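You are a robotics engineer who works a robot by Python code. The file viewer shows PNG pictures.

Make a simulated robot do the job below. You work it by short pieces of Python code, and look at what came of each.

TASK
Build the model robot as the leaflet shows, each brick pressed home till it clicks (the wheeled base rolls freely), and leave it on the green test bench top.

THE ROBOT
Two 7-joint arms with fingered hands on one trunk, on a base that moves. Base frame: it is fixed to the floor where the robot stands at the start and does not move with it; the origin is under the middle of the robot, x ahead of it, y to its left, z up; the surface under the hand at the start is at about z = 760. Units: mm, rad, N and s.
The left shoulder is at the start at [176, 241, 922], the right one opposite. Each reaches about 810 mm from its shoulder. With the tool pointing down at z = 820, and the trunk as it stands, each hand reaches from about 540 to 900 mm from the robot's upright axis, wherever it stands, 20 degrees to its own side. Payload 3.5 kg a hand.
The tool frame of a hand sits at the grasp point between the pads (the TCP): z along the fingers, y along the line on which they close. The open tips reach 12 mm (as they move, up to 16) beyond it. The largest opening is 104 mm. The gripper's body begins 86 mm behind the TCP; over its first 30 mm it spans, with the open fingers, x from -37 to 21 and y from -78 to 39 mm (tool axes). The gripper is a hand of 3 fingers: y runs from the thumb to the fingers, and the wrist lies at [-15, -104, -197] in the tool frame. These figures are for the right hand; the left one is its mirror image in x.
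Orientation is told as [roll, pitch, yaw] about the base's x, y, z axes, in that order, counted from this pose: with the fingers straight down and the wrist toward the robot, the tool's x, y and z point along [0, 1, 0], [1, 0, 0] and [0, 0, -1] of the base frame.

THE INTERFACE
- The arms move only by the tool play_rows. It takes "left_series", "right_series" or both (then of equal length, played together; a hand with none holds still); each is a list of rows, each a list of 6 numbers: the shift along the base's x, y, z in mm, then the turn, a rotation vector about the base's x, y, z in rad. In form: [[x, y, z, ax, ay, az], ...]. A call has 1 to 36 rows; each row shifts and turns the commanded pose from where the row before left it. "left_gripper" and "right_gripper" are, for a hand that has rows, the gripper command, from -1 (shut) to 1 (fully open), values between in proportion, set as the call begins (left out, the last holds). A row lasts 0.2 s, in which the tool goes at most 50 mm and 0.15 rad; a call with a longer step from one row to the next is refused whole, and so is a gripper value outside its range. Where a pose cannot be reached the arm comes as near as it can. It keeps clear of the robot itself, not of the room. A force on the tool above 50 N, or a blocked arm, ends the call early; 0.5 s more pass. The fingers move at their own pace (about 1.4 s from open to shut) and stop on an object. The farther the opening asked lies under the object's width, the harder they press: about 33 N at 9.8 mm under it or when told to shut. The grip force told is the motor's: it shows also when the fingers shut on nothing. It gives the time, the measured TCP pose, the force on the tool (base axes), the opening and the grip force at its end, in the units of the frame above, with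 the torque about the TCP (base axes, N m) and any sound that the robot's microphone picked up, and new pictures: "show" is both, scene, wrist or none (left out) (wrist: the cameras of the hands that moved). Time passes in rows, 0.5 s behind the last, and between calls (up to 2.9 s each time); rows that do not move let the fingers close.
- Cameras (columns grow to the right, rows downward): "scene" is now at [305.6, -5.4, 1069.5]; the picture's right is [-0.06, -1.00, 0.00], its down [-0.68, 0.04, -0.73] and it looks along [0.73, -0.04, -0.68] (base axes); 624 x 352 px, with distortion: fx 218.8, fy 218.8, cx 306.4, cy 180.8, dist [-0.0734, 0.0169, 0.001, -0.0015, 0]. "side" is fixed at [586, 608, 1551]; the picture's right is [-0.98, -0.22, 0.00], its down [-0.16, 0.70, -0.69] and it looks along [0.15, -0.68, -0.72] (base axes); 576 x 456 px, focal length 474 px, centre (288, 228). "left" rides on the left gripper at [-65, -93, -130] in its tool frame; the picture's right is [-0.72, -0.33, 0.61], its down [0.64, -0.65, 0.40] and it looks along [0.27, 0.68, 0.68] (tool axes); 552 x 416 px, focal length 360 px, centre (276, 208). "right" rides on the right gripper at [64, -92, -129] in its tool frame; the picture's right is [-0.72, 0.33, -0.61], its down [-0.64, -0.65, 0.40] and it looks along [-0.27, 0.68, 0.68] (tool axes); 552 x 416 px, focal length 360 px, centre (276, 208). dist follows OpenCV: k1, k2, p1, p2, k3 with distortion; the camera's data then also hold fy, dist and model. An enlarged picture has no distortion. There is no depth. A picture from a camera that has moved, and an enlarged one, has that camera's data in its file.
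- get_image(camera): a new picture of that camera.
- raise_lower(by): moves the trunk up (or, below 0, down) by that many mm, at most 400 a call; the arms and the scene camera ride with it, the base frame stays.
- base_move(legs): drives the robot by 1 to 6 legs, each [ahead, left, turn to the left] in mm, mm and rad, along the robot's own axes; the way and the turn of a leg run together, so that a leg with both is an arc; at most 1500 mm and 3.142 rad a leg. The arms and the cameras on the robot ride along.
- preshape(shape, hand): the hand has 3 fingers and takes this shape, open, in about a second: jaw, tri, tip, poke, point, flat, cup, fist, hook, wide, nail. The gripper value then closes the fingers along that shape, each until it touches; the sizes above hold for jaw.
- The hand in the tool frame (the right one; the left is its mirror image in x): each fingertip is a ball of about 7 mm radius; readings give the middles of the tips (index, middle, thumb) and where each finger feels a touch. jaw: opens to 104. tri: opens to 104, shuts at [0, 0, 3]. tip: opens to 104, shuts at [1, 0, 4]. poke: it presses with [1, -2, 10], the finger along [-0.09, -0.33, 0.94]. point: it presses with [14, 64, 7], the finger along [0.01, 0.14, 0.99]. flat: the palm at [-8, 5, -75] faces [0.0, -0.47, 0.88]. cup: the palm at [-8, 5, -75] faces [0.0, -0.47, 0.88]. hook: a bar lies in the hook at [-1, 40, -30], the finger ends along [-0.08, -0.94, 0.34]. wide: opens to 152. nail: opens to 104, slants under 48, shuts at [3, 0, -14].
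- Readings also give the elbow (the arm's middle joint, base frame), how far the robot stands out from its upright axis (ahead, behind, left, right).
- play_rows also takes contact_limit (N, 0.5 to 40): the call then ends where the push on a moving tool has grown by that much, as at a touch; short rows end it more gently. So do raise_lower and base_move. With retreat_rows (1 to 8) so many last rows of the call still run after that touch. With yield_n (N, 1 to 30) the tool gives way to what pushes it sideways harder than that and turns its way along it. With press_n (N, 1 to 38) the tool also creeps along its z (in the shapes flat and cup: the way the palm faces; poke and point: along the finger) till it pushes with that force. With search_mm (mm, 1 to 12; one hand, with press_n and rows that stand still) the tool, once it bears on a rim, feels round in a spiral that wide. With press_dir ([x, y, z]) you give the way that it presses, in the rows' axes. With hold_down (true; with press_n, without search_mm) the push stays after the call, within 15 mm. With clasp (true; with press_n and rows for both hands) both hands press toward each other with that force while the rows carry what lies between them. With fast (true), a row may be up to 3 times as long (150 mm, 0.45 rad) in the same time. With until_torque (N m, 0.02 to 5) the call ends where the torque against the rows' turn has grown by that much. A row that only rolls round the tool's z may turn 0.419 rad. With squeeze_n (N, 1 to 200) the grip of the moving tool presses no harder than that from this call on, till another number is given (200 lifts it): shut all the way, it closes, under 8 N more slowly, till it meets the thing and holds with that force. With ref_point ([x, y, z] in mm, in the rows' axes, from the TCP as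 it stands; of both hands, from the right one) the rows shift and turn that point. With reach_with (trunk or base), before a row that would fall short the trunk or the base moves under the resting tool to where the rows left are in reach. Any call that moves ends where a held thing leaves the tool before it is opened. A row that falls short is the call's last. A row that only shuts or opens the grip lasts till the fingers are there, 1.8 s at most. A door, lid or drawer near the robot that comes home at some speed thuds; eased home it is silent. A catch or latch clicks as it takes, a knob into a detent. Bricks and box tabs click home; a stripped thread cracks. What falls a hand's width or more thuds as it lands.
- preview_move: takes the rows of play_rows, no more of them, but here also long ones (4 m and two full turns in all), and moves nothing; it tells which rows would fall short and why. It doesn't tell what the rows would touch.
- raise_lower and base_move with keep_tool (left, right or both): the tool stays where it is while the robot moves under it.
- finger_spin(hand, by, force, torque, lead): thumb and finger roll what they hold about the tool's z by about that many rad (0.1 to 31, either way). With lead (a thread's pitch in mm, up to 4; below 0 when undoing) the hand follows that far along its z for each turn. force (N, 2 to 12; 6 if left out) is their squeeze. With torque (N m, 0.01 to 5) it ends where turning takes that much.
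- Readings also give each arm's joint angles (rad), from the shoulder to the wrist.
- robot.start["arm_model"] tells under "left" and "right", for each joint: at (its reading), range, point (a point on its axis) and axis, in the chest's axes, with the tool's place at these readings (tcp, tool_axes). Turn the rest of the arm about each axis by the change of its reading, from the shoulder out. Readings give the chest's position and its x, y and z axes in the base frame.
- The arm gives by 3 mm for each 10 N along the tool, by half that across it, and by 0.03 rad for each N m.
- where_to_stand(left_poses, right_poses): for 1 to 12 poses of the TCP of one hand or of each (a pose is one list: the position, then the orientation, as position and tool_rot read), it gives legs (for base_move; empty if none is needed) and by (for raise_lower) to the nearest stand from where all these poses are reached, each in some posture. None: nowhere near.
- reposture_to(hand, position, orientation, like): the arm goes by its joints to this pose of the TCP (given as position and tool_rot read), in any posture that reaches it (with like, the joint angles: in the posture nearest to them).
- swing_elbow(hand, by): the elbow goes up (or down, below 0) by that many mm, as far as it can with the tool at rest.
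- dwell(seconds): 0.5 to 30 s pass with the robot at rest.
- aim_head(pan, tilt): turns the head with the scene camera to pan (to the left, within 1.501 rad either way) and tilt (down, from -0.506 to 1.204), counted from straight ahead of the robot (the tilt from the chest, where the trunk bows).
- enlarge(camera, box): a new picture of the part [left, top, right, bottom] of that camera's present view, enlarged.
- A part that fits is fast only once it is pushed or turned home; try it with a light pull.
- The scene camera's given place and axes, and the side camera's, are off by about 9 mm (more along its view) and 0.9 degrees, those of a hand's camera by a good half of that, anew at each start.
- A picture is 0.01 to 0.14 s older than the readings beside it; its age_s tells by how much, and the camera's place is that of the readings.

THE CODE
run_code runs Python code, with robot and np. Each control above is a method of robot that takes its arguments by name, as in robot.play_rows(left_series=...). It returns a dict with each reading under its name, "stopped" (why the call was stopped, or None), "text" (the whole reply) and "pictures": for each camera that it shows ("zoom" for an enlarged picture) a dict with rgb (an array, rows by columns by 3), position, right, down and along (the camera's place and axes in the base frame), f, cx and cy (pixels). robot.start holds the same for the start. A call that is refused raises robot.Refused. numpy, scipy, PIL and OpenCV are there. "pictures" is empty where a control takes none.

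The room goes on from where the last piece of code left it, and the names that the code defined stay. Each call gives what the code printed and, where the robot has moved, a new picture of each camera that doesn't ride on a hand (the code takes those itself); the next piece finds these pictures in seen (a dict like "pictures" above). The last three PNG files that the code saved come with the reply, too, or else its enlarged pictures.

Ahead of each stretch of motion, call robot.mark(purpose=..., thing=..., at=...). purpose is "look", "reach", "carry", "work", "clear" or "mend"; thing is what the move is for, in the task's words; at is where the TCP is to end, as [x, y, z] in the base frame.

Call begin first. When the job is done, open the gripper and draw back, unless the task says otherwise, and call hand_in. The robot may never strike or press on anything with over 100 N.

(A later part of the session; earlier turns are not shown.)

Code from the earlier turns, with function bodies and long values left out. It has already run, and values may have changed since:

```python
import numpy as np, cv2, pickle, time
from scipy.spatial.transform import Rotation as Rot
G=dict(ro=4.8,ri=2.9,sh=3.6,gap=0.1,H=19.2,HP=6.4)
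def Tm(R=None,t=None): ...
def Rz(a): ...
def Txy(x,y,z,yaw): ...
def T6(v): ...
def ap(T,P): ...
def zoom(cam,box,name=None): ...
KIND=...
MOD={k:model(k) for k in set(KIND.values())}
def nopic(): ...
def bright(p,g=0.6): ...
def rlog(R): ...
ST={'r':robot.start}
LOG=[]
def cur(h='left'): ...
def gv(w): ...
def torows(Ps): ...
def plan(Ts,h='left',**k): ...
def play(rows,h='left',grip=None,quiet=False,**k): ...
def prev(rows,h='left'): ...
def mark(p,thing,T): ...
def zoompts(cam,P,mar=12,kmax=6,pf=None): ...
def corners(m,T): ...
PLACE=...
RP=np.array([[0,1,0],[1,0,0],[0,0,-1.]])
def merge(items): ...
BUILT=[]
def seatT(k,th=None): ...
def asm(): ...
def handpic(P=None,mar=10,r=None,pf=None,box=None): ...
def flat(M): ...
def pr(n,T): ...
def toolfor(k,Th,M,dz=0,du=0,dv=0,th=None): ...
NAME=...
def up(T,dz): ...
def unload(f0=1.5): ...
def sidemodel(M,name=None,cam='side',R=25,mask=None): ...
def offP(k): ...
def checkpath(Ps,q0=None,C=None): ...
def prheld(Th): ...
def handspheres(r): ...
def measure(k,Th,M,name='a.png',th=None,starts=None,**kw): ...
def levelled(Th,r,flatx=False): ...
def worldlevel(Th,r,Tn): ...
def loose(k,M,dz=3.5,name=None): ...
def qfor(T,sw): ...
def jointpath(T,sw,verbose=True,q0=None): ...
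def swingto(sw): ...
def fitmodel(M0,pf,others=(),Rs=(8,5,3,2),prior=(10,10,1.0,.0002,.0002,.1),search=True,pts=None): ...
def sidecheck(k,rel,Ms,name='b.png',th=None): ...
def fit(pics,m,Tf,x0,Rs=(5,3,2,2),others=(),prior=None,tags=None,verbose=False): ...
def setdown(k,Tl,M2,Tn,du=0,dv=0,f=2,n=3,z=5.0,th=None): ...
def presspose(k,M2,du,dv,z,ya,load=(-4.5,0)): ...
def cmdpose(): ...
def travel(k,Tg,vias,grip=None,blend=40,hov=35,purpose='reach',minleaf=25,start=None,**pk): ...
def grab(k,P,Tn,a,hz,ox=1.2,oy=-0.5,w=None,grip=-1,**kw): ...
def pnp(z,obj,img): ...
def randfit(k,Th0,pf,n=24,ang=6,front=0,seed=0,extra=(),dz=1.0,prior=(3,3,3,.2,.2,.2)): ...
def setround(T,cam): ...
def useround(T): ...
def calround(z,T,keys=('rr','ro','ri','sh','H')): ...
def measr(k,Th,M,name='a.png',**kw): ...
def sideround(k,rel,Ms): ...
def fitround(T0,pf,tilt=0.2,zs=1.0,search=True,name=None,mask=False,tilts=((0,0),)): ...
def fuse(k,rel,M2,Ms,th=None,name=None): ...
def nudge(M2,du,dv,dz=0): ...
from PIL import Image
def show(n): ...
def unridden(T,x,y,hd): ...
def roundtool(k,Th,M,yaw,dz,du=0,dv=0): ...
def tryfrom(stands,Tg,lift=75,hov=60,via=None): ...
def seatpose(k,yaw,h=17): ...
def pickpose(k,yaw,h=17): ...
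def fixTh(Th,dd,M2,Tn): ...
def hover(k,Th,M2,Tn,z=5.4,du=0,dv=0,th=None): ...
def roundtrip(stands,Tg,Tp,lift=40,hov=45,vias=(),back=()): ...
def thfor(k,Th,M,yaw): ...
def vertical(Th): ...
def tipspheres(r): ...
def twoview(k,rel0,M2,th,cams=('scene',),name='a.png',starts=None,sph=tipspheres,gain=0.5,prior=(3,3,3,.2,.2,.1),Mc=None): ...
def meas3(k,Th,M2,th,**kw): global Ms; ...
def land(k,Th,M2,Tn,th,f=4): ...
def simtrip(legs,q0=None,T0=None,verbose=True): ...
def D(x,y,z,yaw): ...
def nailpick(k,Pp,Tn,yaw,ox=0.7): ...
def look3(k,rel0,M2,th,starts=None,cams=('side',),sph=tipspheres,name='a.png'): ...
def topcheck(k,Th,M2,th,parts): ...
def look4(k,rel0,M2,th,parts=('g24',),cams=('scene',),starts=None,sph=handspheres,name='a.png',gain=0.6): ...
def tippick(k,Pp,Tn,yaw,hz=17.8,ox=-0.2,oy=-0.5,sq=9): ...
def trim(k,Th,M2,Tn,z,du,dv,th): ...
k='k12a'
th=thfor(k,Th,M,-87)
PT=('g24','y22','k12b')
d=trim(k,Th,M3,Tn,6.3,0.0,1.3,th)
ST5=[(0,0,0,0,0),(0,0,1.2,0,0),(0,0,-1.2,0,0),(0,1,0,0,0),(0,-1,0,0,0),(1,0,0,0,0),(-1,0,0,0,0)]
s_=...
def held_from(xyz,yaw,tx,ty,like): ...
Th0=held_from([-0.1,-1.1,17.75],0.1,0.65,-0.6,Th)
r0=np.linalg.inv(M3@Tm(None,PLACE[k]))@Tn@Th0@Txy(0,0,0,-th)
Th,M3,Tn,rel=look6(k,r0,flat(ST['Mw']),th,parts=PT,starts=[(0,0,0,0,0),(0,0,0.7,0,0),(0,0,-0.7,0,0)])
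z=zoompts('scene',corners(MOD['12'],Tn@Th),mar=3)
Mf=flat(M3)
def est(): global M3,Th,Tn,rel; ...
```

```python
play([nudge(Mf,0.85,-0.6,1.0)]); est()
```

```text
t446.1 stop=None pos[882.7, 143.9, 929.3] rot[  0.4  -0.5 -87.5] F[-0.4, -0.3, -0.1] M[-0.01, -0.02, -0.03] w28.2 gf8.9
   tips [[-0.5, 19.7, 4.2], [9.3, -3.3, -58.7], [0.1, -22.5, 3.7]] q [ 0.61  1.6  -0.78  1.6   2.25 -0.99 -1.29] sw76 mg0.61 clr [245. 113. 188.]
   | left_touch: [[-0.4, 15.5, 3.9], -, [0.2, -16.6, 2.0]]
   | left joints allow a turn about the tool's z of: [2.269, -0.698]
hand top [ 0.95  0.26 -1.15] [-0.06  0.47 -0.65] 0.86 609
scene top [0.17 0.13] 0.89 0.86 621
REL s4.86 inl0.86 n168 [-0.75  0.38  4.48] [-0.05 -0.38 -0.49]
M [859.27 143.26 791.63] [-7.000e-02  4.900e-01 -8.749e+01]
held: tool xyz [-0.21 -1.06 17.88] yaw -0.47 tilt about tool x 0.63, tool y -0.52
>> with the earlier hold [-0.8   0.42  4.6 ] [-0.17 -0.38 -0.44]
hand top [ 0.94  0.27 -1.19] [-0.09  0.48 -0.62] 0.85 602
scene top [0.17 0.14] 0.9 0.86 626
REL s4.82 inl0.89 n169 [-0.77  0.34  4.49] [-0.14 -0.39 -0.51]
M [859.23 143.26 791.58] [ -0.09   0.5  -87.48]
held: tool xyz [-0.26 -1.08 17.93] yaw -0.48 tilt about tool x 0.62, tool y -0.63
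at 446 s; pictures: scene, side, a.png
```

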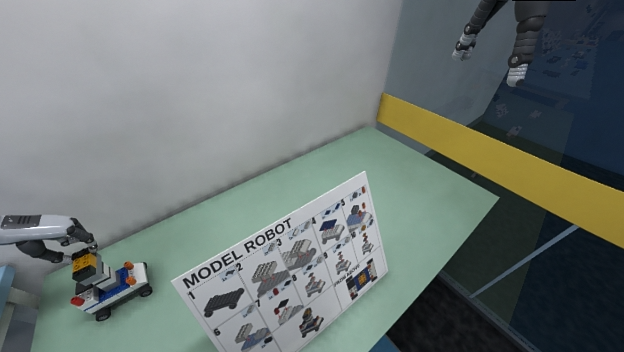

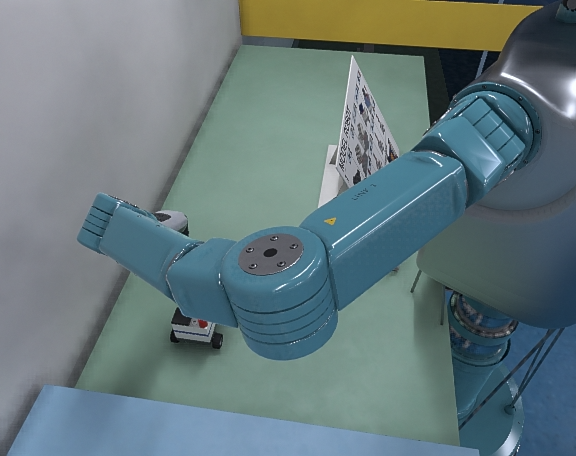

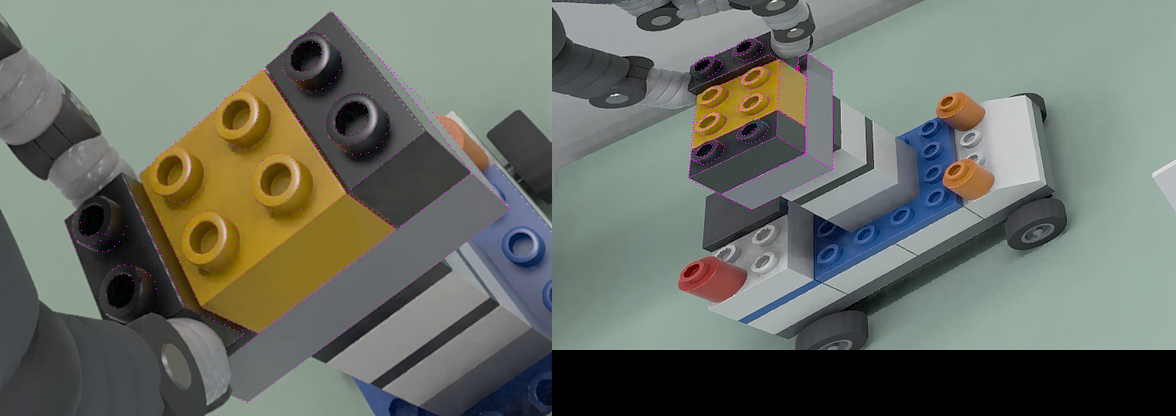

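```python
play([nudge(Mf,0.8,-0.2,0.2)+np.r_[0,0,0,0,0,0.006]]); est()
if abs(rel[0,3])<0.5 and abs(rel[1,3]-0.1)<0.5:
    play([[0]*6]*4,press_n=2.5,press_dir=[0,0,-1]); est()
```

```text
t446.6 stop=None pos[881.9, 142.9, 929.4] rot[  0.4  -0.5 -87. ] F[-1.6, -0.1, -0.8] M[-0.01, -0.02, -0.01] w28.2 gf8.7
   tips [[-0.5, 19.7, 4.2], [9.3, -3.3, -58.7], [0.1, -22.5, 3.7]] q [ 0.61  1.61 -0.78  1.6   2.25 -0.98 -1.28] sw76 mg0.61 clr [245. 115. 189.]
   | left_touch: [[-1.3, 15.6, 4.4], -, [0.6, -17.3, 2.8]]
   | left joints allow a turn about the tool's z of: [2.269, -0.524]
hand top [ 0.83  0.23 -1.04] [-0.1   0.43 -0.66] 0.84 579
scene top [0.13 0.15] 0.89 0.85 610
REL s5.10 inl0.84 n176 [ 0.14 -0.07  5.15] [-0.18 -0.47  0.2 ]
M [858.33 143.28 791.55] [ -0.11   0.44 -87.34]
held: tool xyz [-0.35 -0.99 17.77] yaw -0.21 tilt about tool x 0.55, tool y -0.67
>> with the earlier hold [0.04 0.03 4.99] [-0.14 -0.4  -0.07]
hand top [ 0.8   0.24 -1.03] [-0.09  0.41 -0.66] 0.86 590
scene top [0.16 0.15] 0.9 0.87 618
REL s5.15 inl0.88 n174 [ 0.04 -0.12  5.21] [-0.17 -0.41  0.22]
M [858.33 143.27 791.6 ] [ -0.1    0.42 -87.35]
held: tool xyz [-0.41 -1.11 17.66] yaw -0.20 tilt about tool x 0.59, tool y -0.66
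t447.7 stop=None pos[882.0, 143.9, 926.5] rot[  0.5  -0.5 -87. ] F[-1.3, -0.9, 3.7] M[0.04, -0.02, 0.03] w28.5 gf8.3
   tips [[-0.5, 19.7, 4.2], [9.3, -3.3, -58.7], [-0.6, -22.4, 2.9]] q [ 0.6   1.6  -0.78  1.6   2.25 -0.97 -1.28] sw76 mg0.61 clr [245. 115. 188.]
   | left_mean force: [-0.18, -0.15, 0.52]
   | left_touch: [[0.0, 14.9, 3.4], -, [0.0, -17.5, 1.4]]
   | left joints allow a turn about the tool's z of: [2.269, -0.698]
hand top [ 0.88  0.33 -1.17] [-0.18  0.44 -0.66] 0.87 572
scene top [0.14 0.24] 0.89 0.85 599
REL s4.60 inl0.86 n148 [-0.13  0.02  2.95] [-0.16 -0.39  1.04]
M [857.61 143.15 791.29] [ -0.19   0.45 -87.46]
held: tool xyz [-0.56 -1.14 17.24] yaw 0.56 tilt about tool x 0.62, tool y -0.76
>> with the earlier hold [-0.1   0.17  2.52] [-0.05 -0.42  0.28]
hand top [ 0.84  0.34 -1.07] [-0.15  0.44 -0.66] 0.87 587
scene top [0.13 0.25] 0.89 0.85 610
REL s5.03 inl0.90 n163 [-0.05  0.39  2.94] [-0.09 -0.42 -0.42]
M [857.67 143.18 791.33] [ -0.16   0.46 -87.45]
held: tool xyz [-0.18 -1.07 17.2 ] yaw -0.88 tilt about tool x 0.60, tool y -0.67
at 448 s; pictures: scene, side, a.png
```

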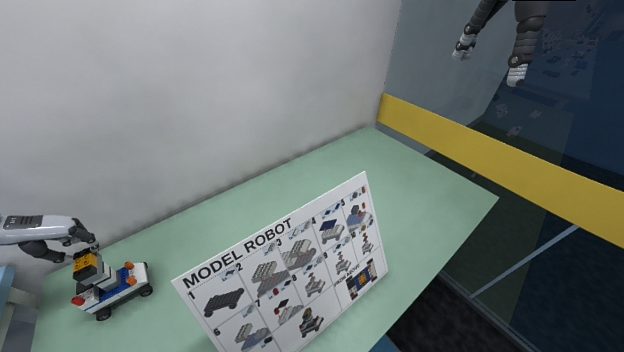

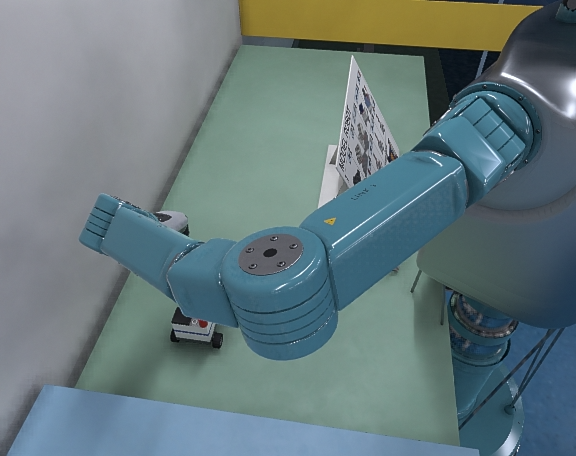

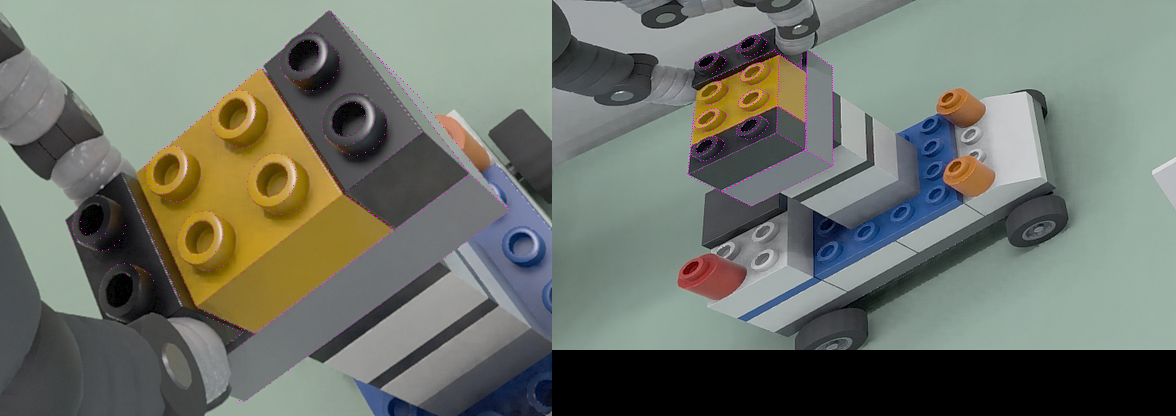

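```python
r=play([nudge(Mf,0,-0.15,0)]+[[0]*6]*8,press_n=9,press_dir=[0,0,-1]); est()
```

```text
t449.7 stop=None pos[882.5, 141.6, 922.9] rot[  0.7  -0.6 -87. ] F[0.5, -1.2, 9.1] M[0.01, 0.03, 0.02] w29.1 gf9.2
   tips [[-0.5, 19.7, 4.2], [9.3, -3.3, -58.7], [-0.6, -22.4, 2.9]] q [ 0.6   1.6  -0.78  1.6   2.25 -0.96 -1.29] sw76 mg0.61 clr [247. 116. 186.]
   | left_mean force: [-0.07, -0.11, 6.63]
   | left_touch: [[0.1, 15.1, 3.7], -, [0.1, -16.9, 1.4]]
   | left joints allow a turn about the tool's z of: [2.269, -0.524]
   | heard: click
hand top [ 0.92  0.51 -1.26] [-0.31  0.49 -0.72] 0.87 586
scene top [0.31 0.38] 0.87 0.87 585
REL s4.70 inl0.76 n156 [ 0.29  0.33 -0.36] [ 0.17 -0.51 -0.91]
M [858.69 142.31 792.21] [ -0.33   0.5  -87.44]
held: tool xyz [ 0.08 -0.58 16.27] yaw -1.45 tilt about tool x 0.65, tool y -0.86
>> with the earlier hold [-0.18  0.09 -1.29] [ 0.36 -0.56 -0.34]
hand top [ 0.91  0.52 -1.25] [-0.34  0.47 -0.71] 0.87 575
scene top [0.29 0.42] 0.86 0.87 586
REL s5.07 inl0.82 n151 [ 0.3   0.11 -0.35] [ 0.31 -0.56  0.27]
M [858.63 142.27 792.2 ] [ -0.37   0.48 -87.43]
held: tool xyz [-0.14 -0.58 16.29] yaw -0.26 tilt about tool x 0.58, tool y -0.74
at 450 s; pictures: scene, side, a.png
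```

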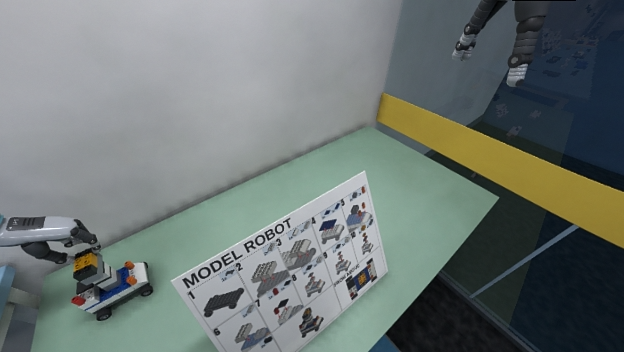

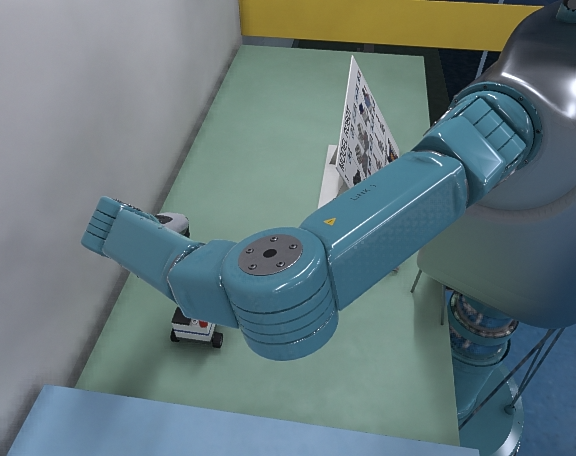

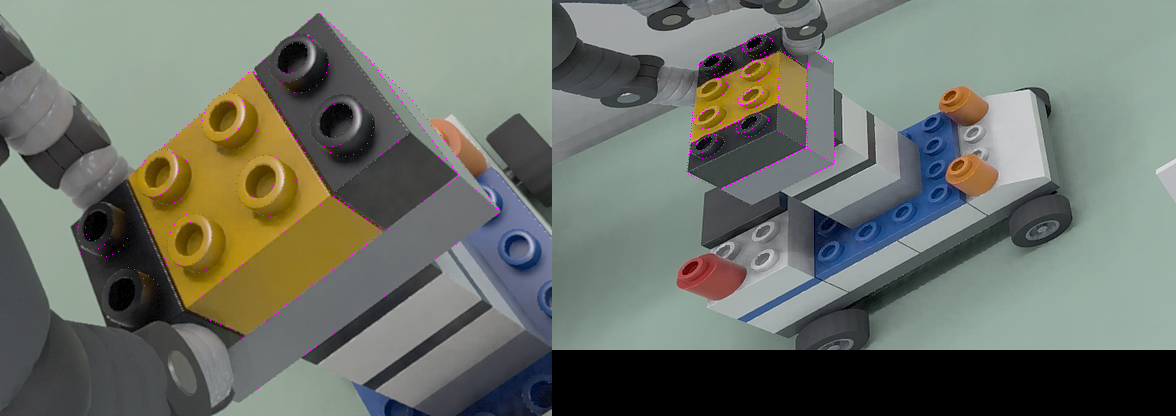

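```python
BUILT.append('k12a'); Te=D(835,-25,1035,-87)
Ps=plan([up(cur(),75),Te],blend=35,v=34); print(checkpath(Ps),prev(torows(Ps)))
mark('clear',NAME[k],Te); unload(); play([[0]*6]*1,grip=gv(48),squeeze_n=200,quiet=True)
Ps=plan([up(cur(),75),Te],blend=35,v=34); play(torows(Ps),grip=gv(80))
M=flat(ST['Mw']); Ms=sidemodel(M); Mh=sidemodel(M,cam='scene')
z=zoompts('side',ap(Ms,asm()['P'][::20]),mar=3); Image.fromarray(z['rgb']).resize((1152,912),Image.LANCZOS).save('a.png')
z=zoompts('scene',ap(Mh,asm()['P'][::20]),mar=3); Image.fromarray(z['rgb']).resize((1248,704),Image.LANCZOS).save('b.png')
z=zoom('scene',[235,235,395,352]); Image.fromarray(z['rgb']).resize((1248,704),Image.LANCZOS).save('c.png')
```

```text
min leaf 181 wall 116 blue 193 joint margin 0.56; end [181.3, 171.4, 249.3, 0.6, 109.3] maxdq 0.15 every row is in reach
t450.5 stop=None pos[882.1, 143.1, 922.9] rot[  0.5  -0.5 -86.9] F[-0.4, 0.0, 2.5] M[-0.04, 0.04, -0.01] w29.0 gf8.7
   tips [[-0.5, 19.7, 4.2], [9.3, -3.3, -58.7], [-0.6, -22.4, 2.9]] q [ 0.6   1.6  -0.78  1.6   2.25 -0.96 -1.29] sw76 mg0.61 clr [245. 116. 187.]
   | left_touch: [[0.2, 15.0, 4.2], -, [0.0, -17.5, 1.8]]
   | left joints allow a turn about the tool's z of: [2.269, -0.698]
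t454.5 stop=None pos[833.8, -22.6, 1034.9] rot[  0.2   0.  -86.9] F[-0.1, -0.4, 0.6] M[-0.01, 0.0, 0.0] w78.3 gf0.0
   tips [[0.1, 47.5, 4.0], [8.5, -4.1, -46.5], [-0.3, -47.9, 3.1]] q [ 0.92  1.24 -0.55  1.96  1.7  -1.31 -0.4 ] sw110 mg0.55 clr [180. 173. 247.]
   | left joints allow a turn about the tool's z of: [2.793, -2.967]
side M [859.99 142.79 791.3 ] [  0.     0.   -86.79]
{'n': 2080, 'nvis': 3145, 'med': 0.54, 'inl': 0.77}
side M [859.29 143.18 791.3 ] [  0.     0.   -86.93]
{'n': 3271, 'nvis': 3419, 'med': 0.47, 'inl': 0.84}
at 455 s; pictures: scene, side, a.png, b.png, c.png
```

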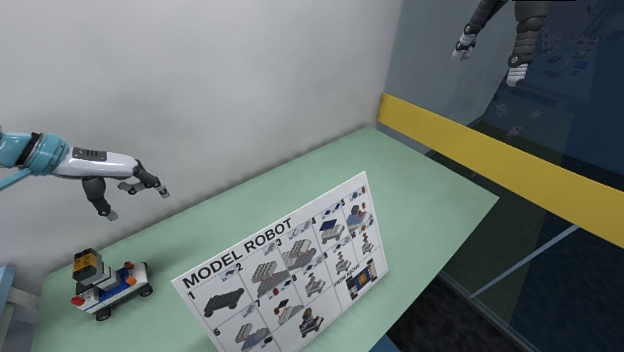

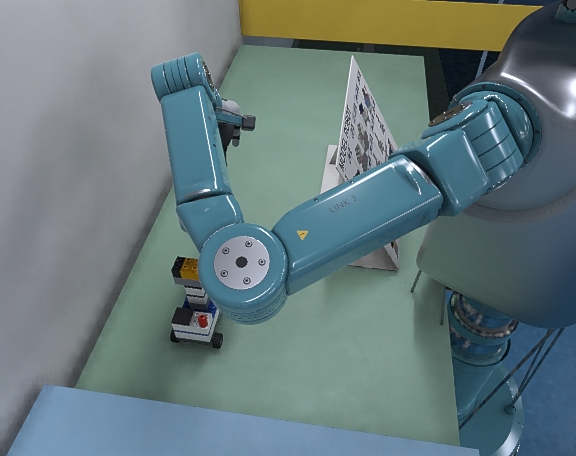

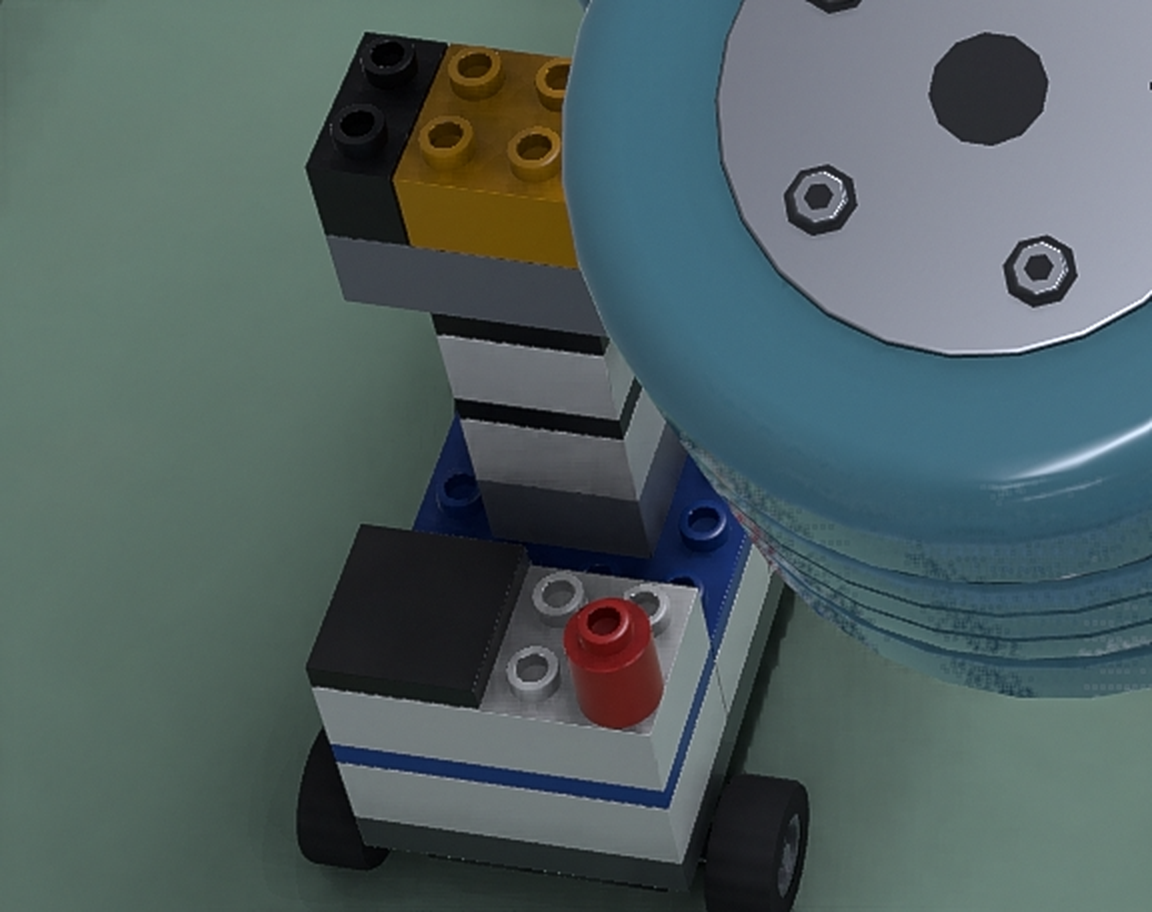

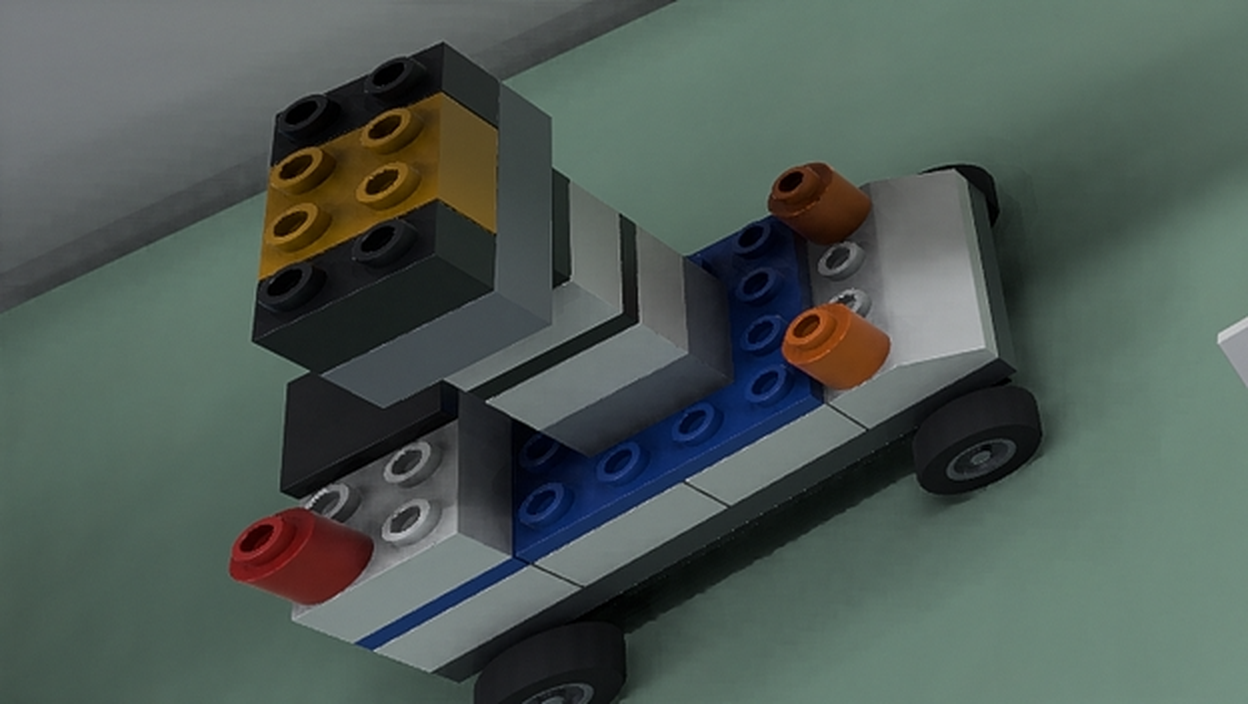

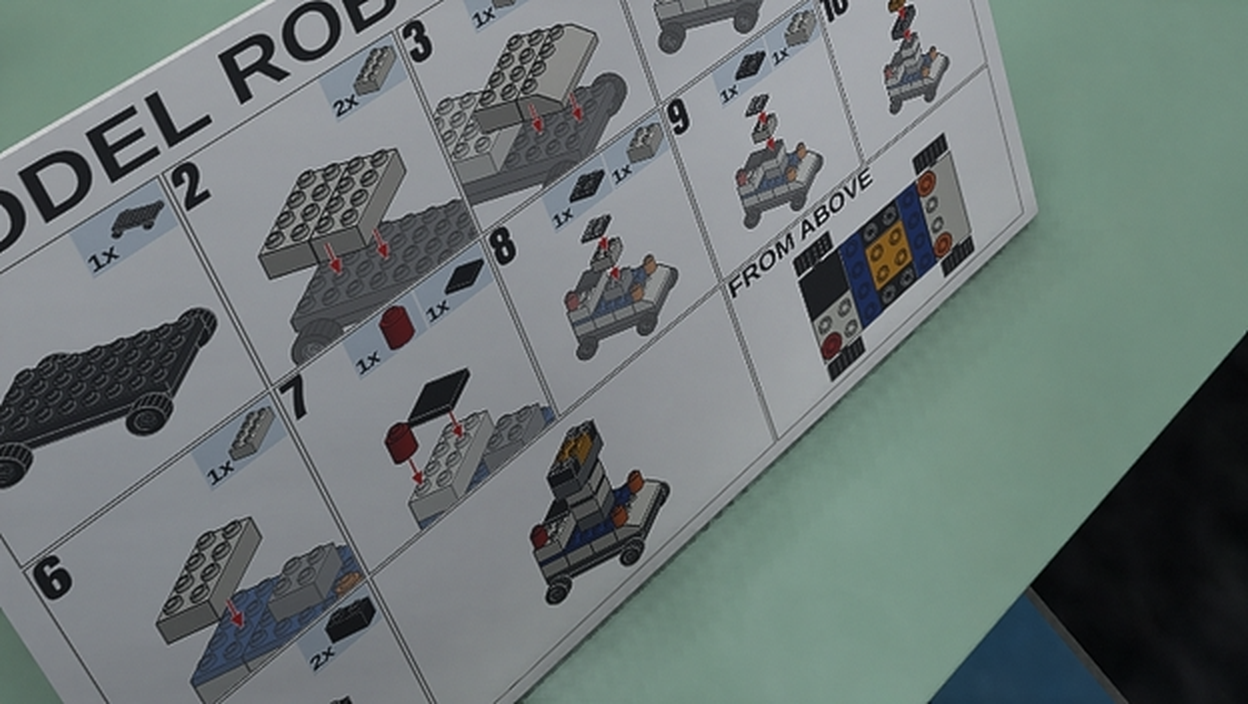

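```python
print('clicks',[(e['t'],[l for l in e['text'].split('\n') if l.startswith('heard')][0]) for e in LOG if 'heard' in e['text']])
A=asm(); zs=zoompts('side',ap(Ms,A['P'][::20]),mar=3); zh=zoompts('scene',ap(Mh,A['P'][::20]),mar=3)
mk=np.ones(zs['rgb'].shape[:2],bool); mk[:360,278:]=False; zs['mask']=mk
Mx={}
for nm,z,M0 in(('side',zs,Ms),('scene',zh,Mh)):
    x,i=fit([z],A,lambda v:M0@T6(v),np.zeros(6),Rs=(3,2),prior=[3,3,3,.02,.02,.02]); Mx[nm]=M0@T6(x); print(nm,x[:3].round(2),np.degrees(x[3:]).round(2),round(i['inl'],2))
zh['T']=Mx['side']@np.linalg.inv(Mx['scene'])@zh['T']; Mw=Mx['side']
for p in BUILT:
    oth=merge([(MOD['base'],Txy(0,0,-G['HB'],0))]+[(MOD[KIND[j]],seatT(j)) for j in BUILT if j!=p]); m=MOD[KIND[p]]; T0=Mw@seatT(p)
    try:
        x,i=fit([zs,zh],m,lambda v:Tm(None,[0,0,v[0]])@T0,np.zeros(1),Rs=(4,3,2),prior=[5],others=[(oth,Mw)]); print('%-6s dz %.2f n %d inl %.2f'%(p,x[0],i['n'],i['inl']))
    except Exception as e: print(p,'hidden')
nopic()
```

```text
clicks [(17.8, 'heard: click'), (31.6, 'heard: click'), (46.2, 'heard: click'), (62.6, 'heard: click'), (102.4, 'heard: click'), (140.9, 'heard: click'), (159.3, 'heard: click'), (178.9, 'heard: click'), (205.8, 'heard: click'), (227.7, 'heard: click'), (244.3, 'heard: click'), (271.0, 'heard: click'), (291.2, 'heard: click'), (318.7, 'heard: click'), (338.7, 'heard: click'), (369.7, 'heard: click'), (389.8, 'heard: click'), (405.8, 'heard: click'), (430.8, 'heard: click'), (449.7, 'heard: click')]
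side [-1.76 -1.36  2.56] [-0.39  0.31 -0.3 ] 0.9
scene [ 0.02 -0.67  0.35] [-0.38  0.08  0.08] 0.89
w24a   dz 0.07 n 205 inl 0.94
w24b   dz 0.24 n 66 inl 0.89
w24c   dz 0.24 n 84 inl 0.95
slope  dz -0.02 n 280 inl 0.91
b24    dz -0.05 n 187 inl 0.86
b44    dz -0.06 n 547 inl 0.89
g22    dz 0.24 n 149 inl 1.00
o1     dz -0.44 n 137 inl 0.98
o2     dz -0.09 n 117 inl 0.82
w24d   dz -0.29 n 401 inl 0.91
red    dz -0.44 n 137 inl 0.77
tile   dz -0.24 n 219 inl 0.91
w22a   dz 0.25 n 153 inl 0.94
k22a   dz 0.28 n 122 inl 0.97
w22b   dz -0.00 n 129 inl 0.90
k22b   dz 0.22 n 87 inl 0.98
g24    dz 0.21 n 226 inl 0.88
y22    dz -0.04 n 500 inl 0.96
k12b   dz 0.05 n 202 inl 0.90
k12a   dz -0.02 n 335 inl 0.89
at 455 s; pictures: z.png
```

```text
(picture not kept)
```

Request:
hand_in()

```text
Handed in.
```

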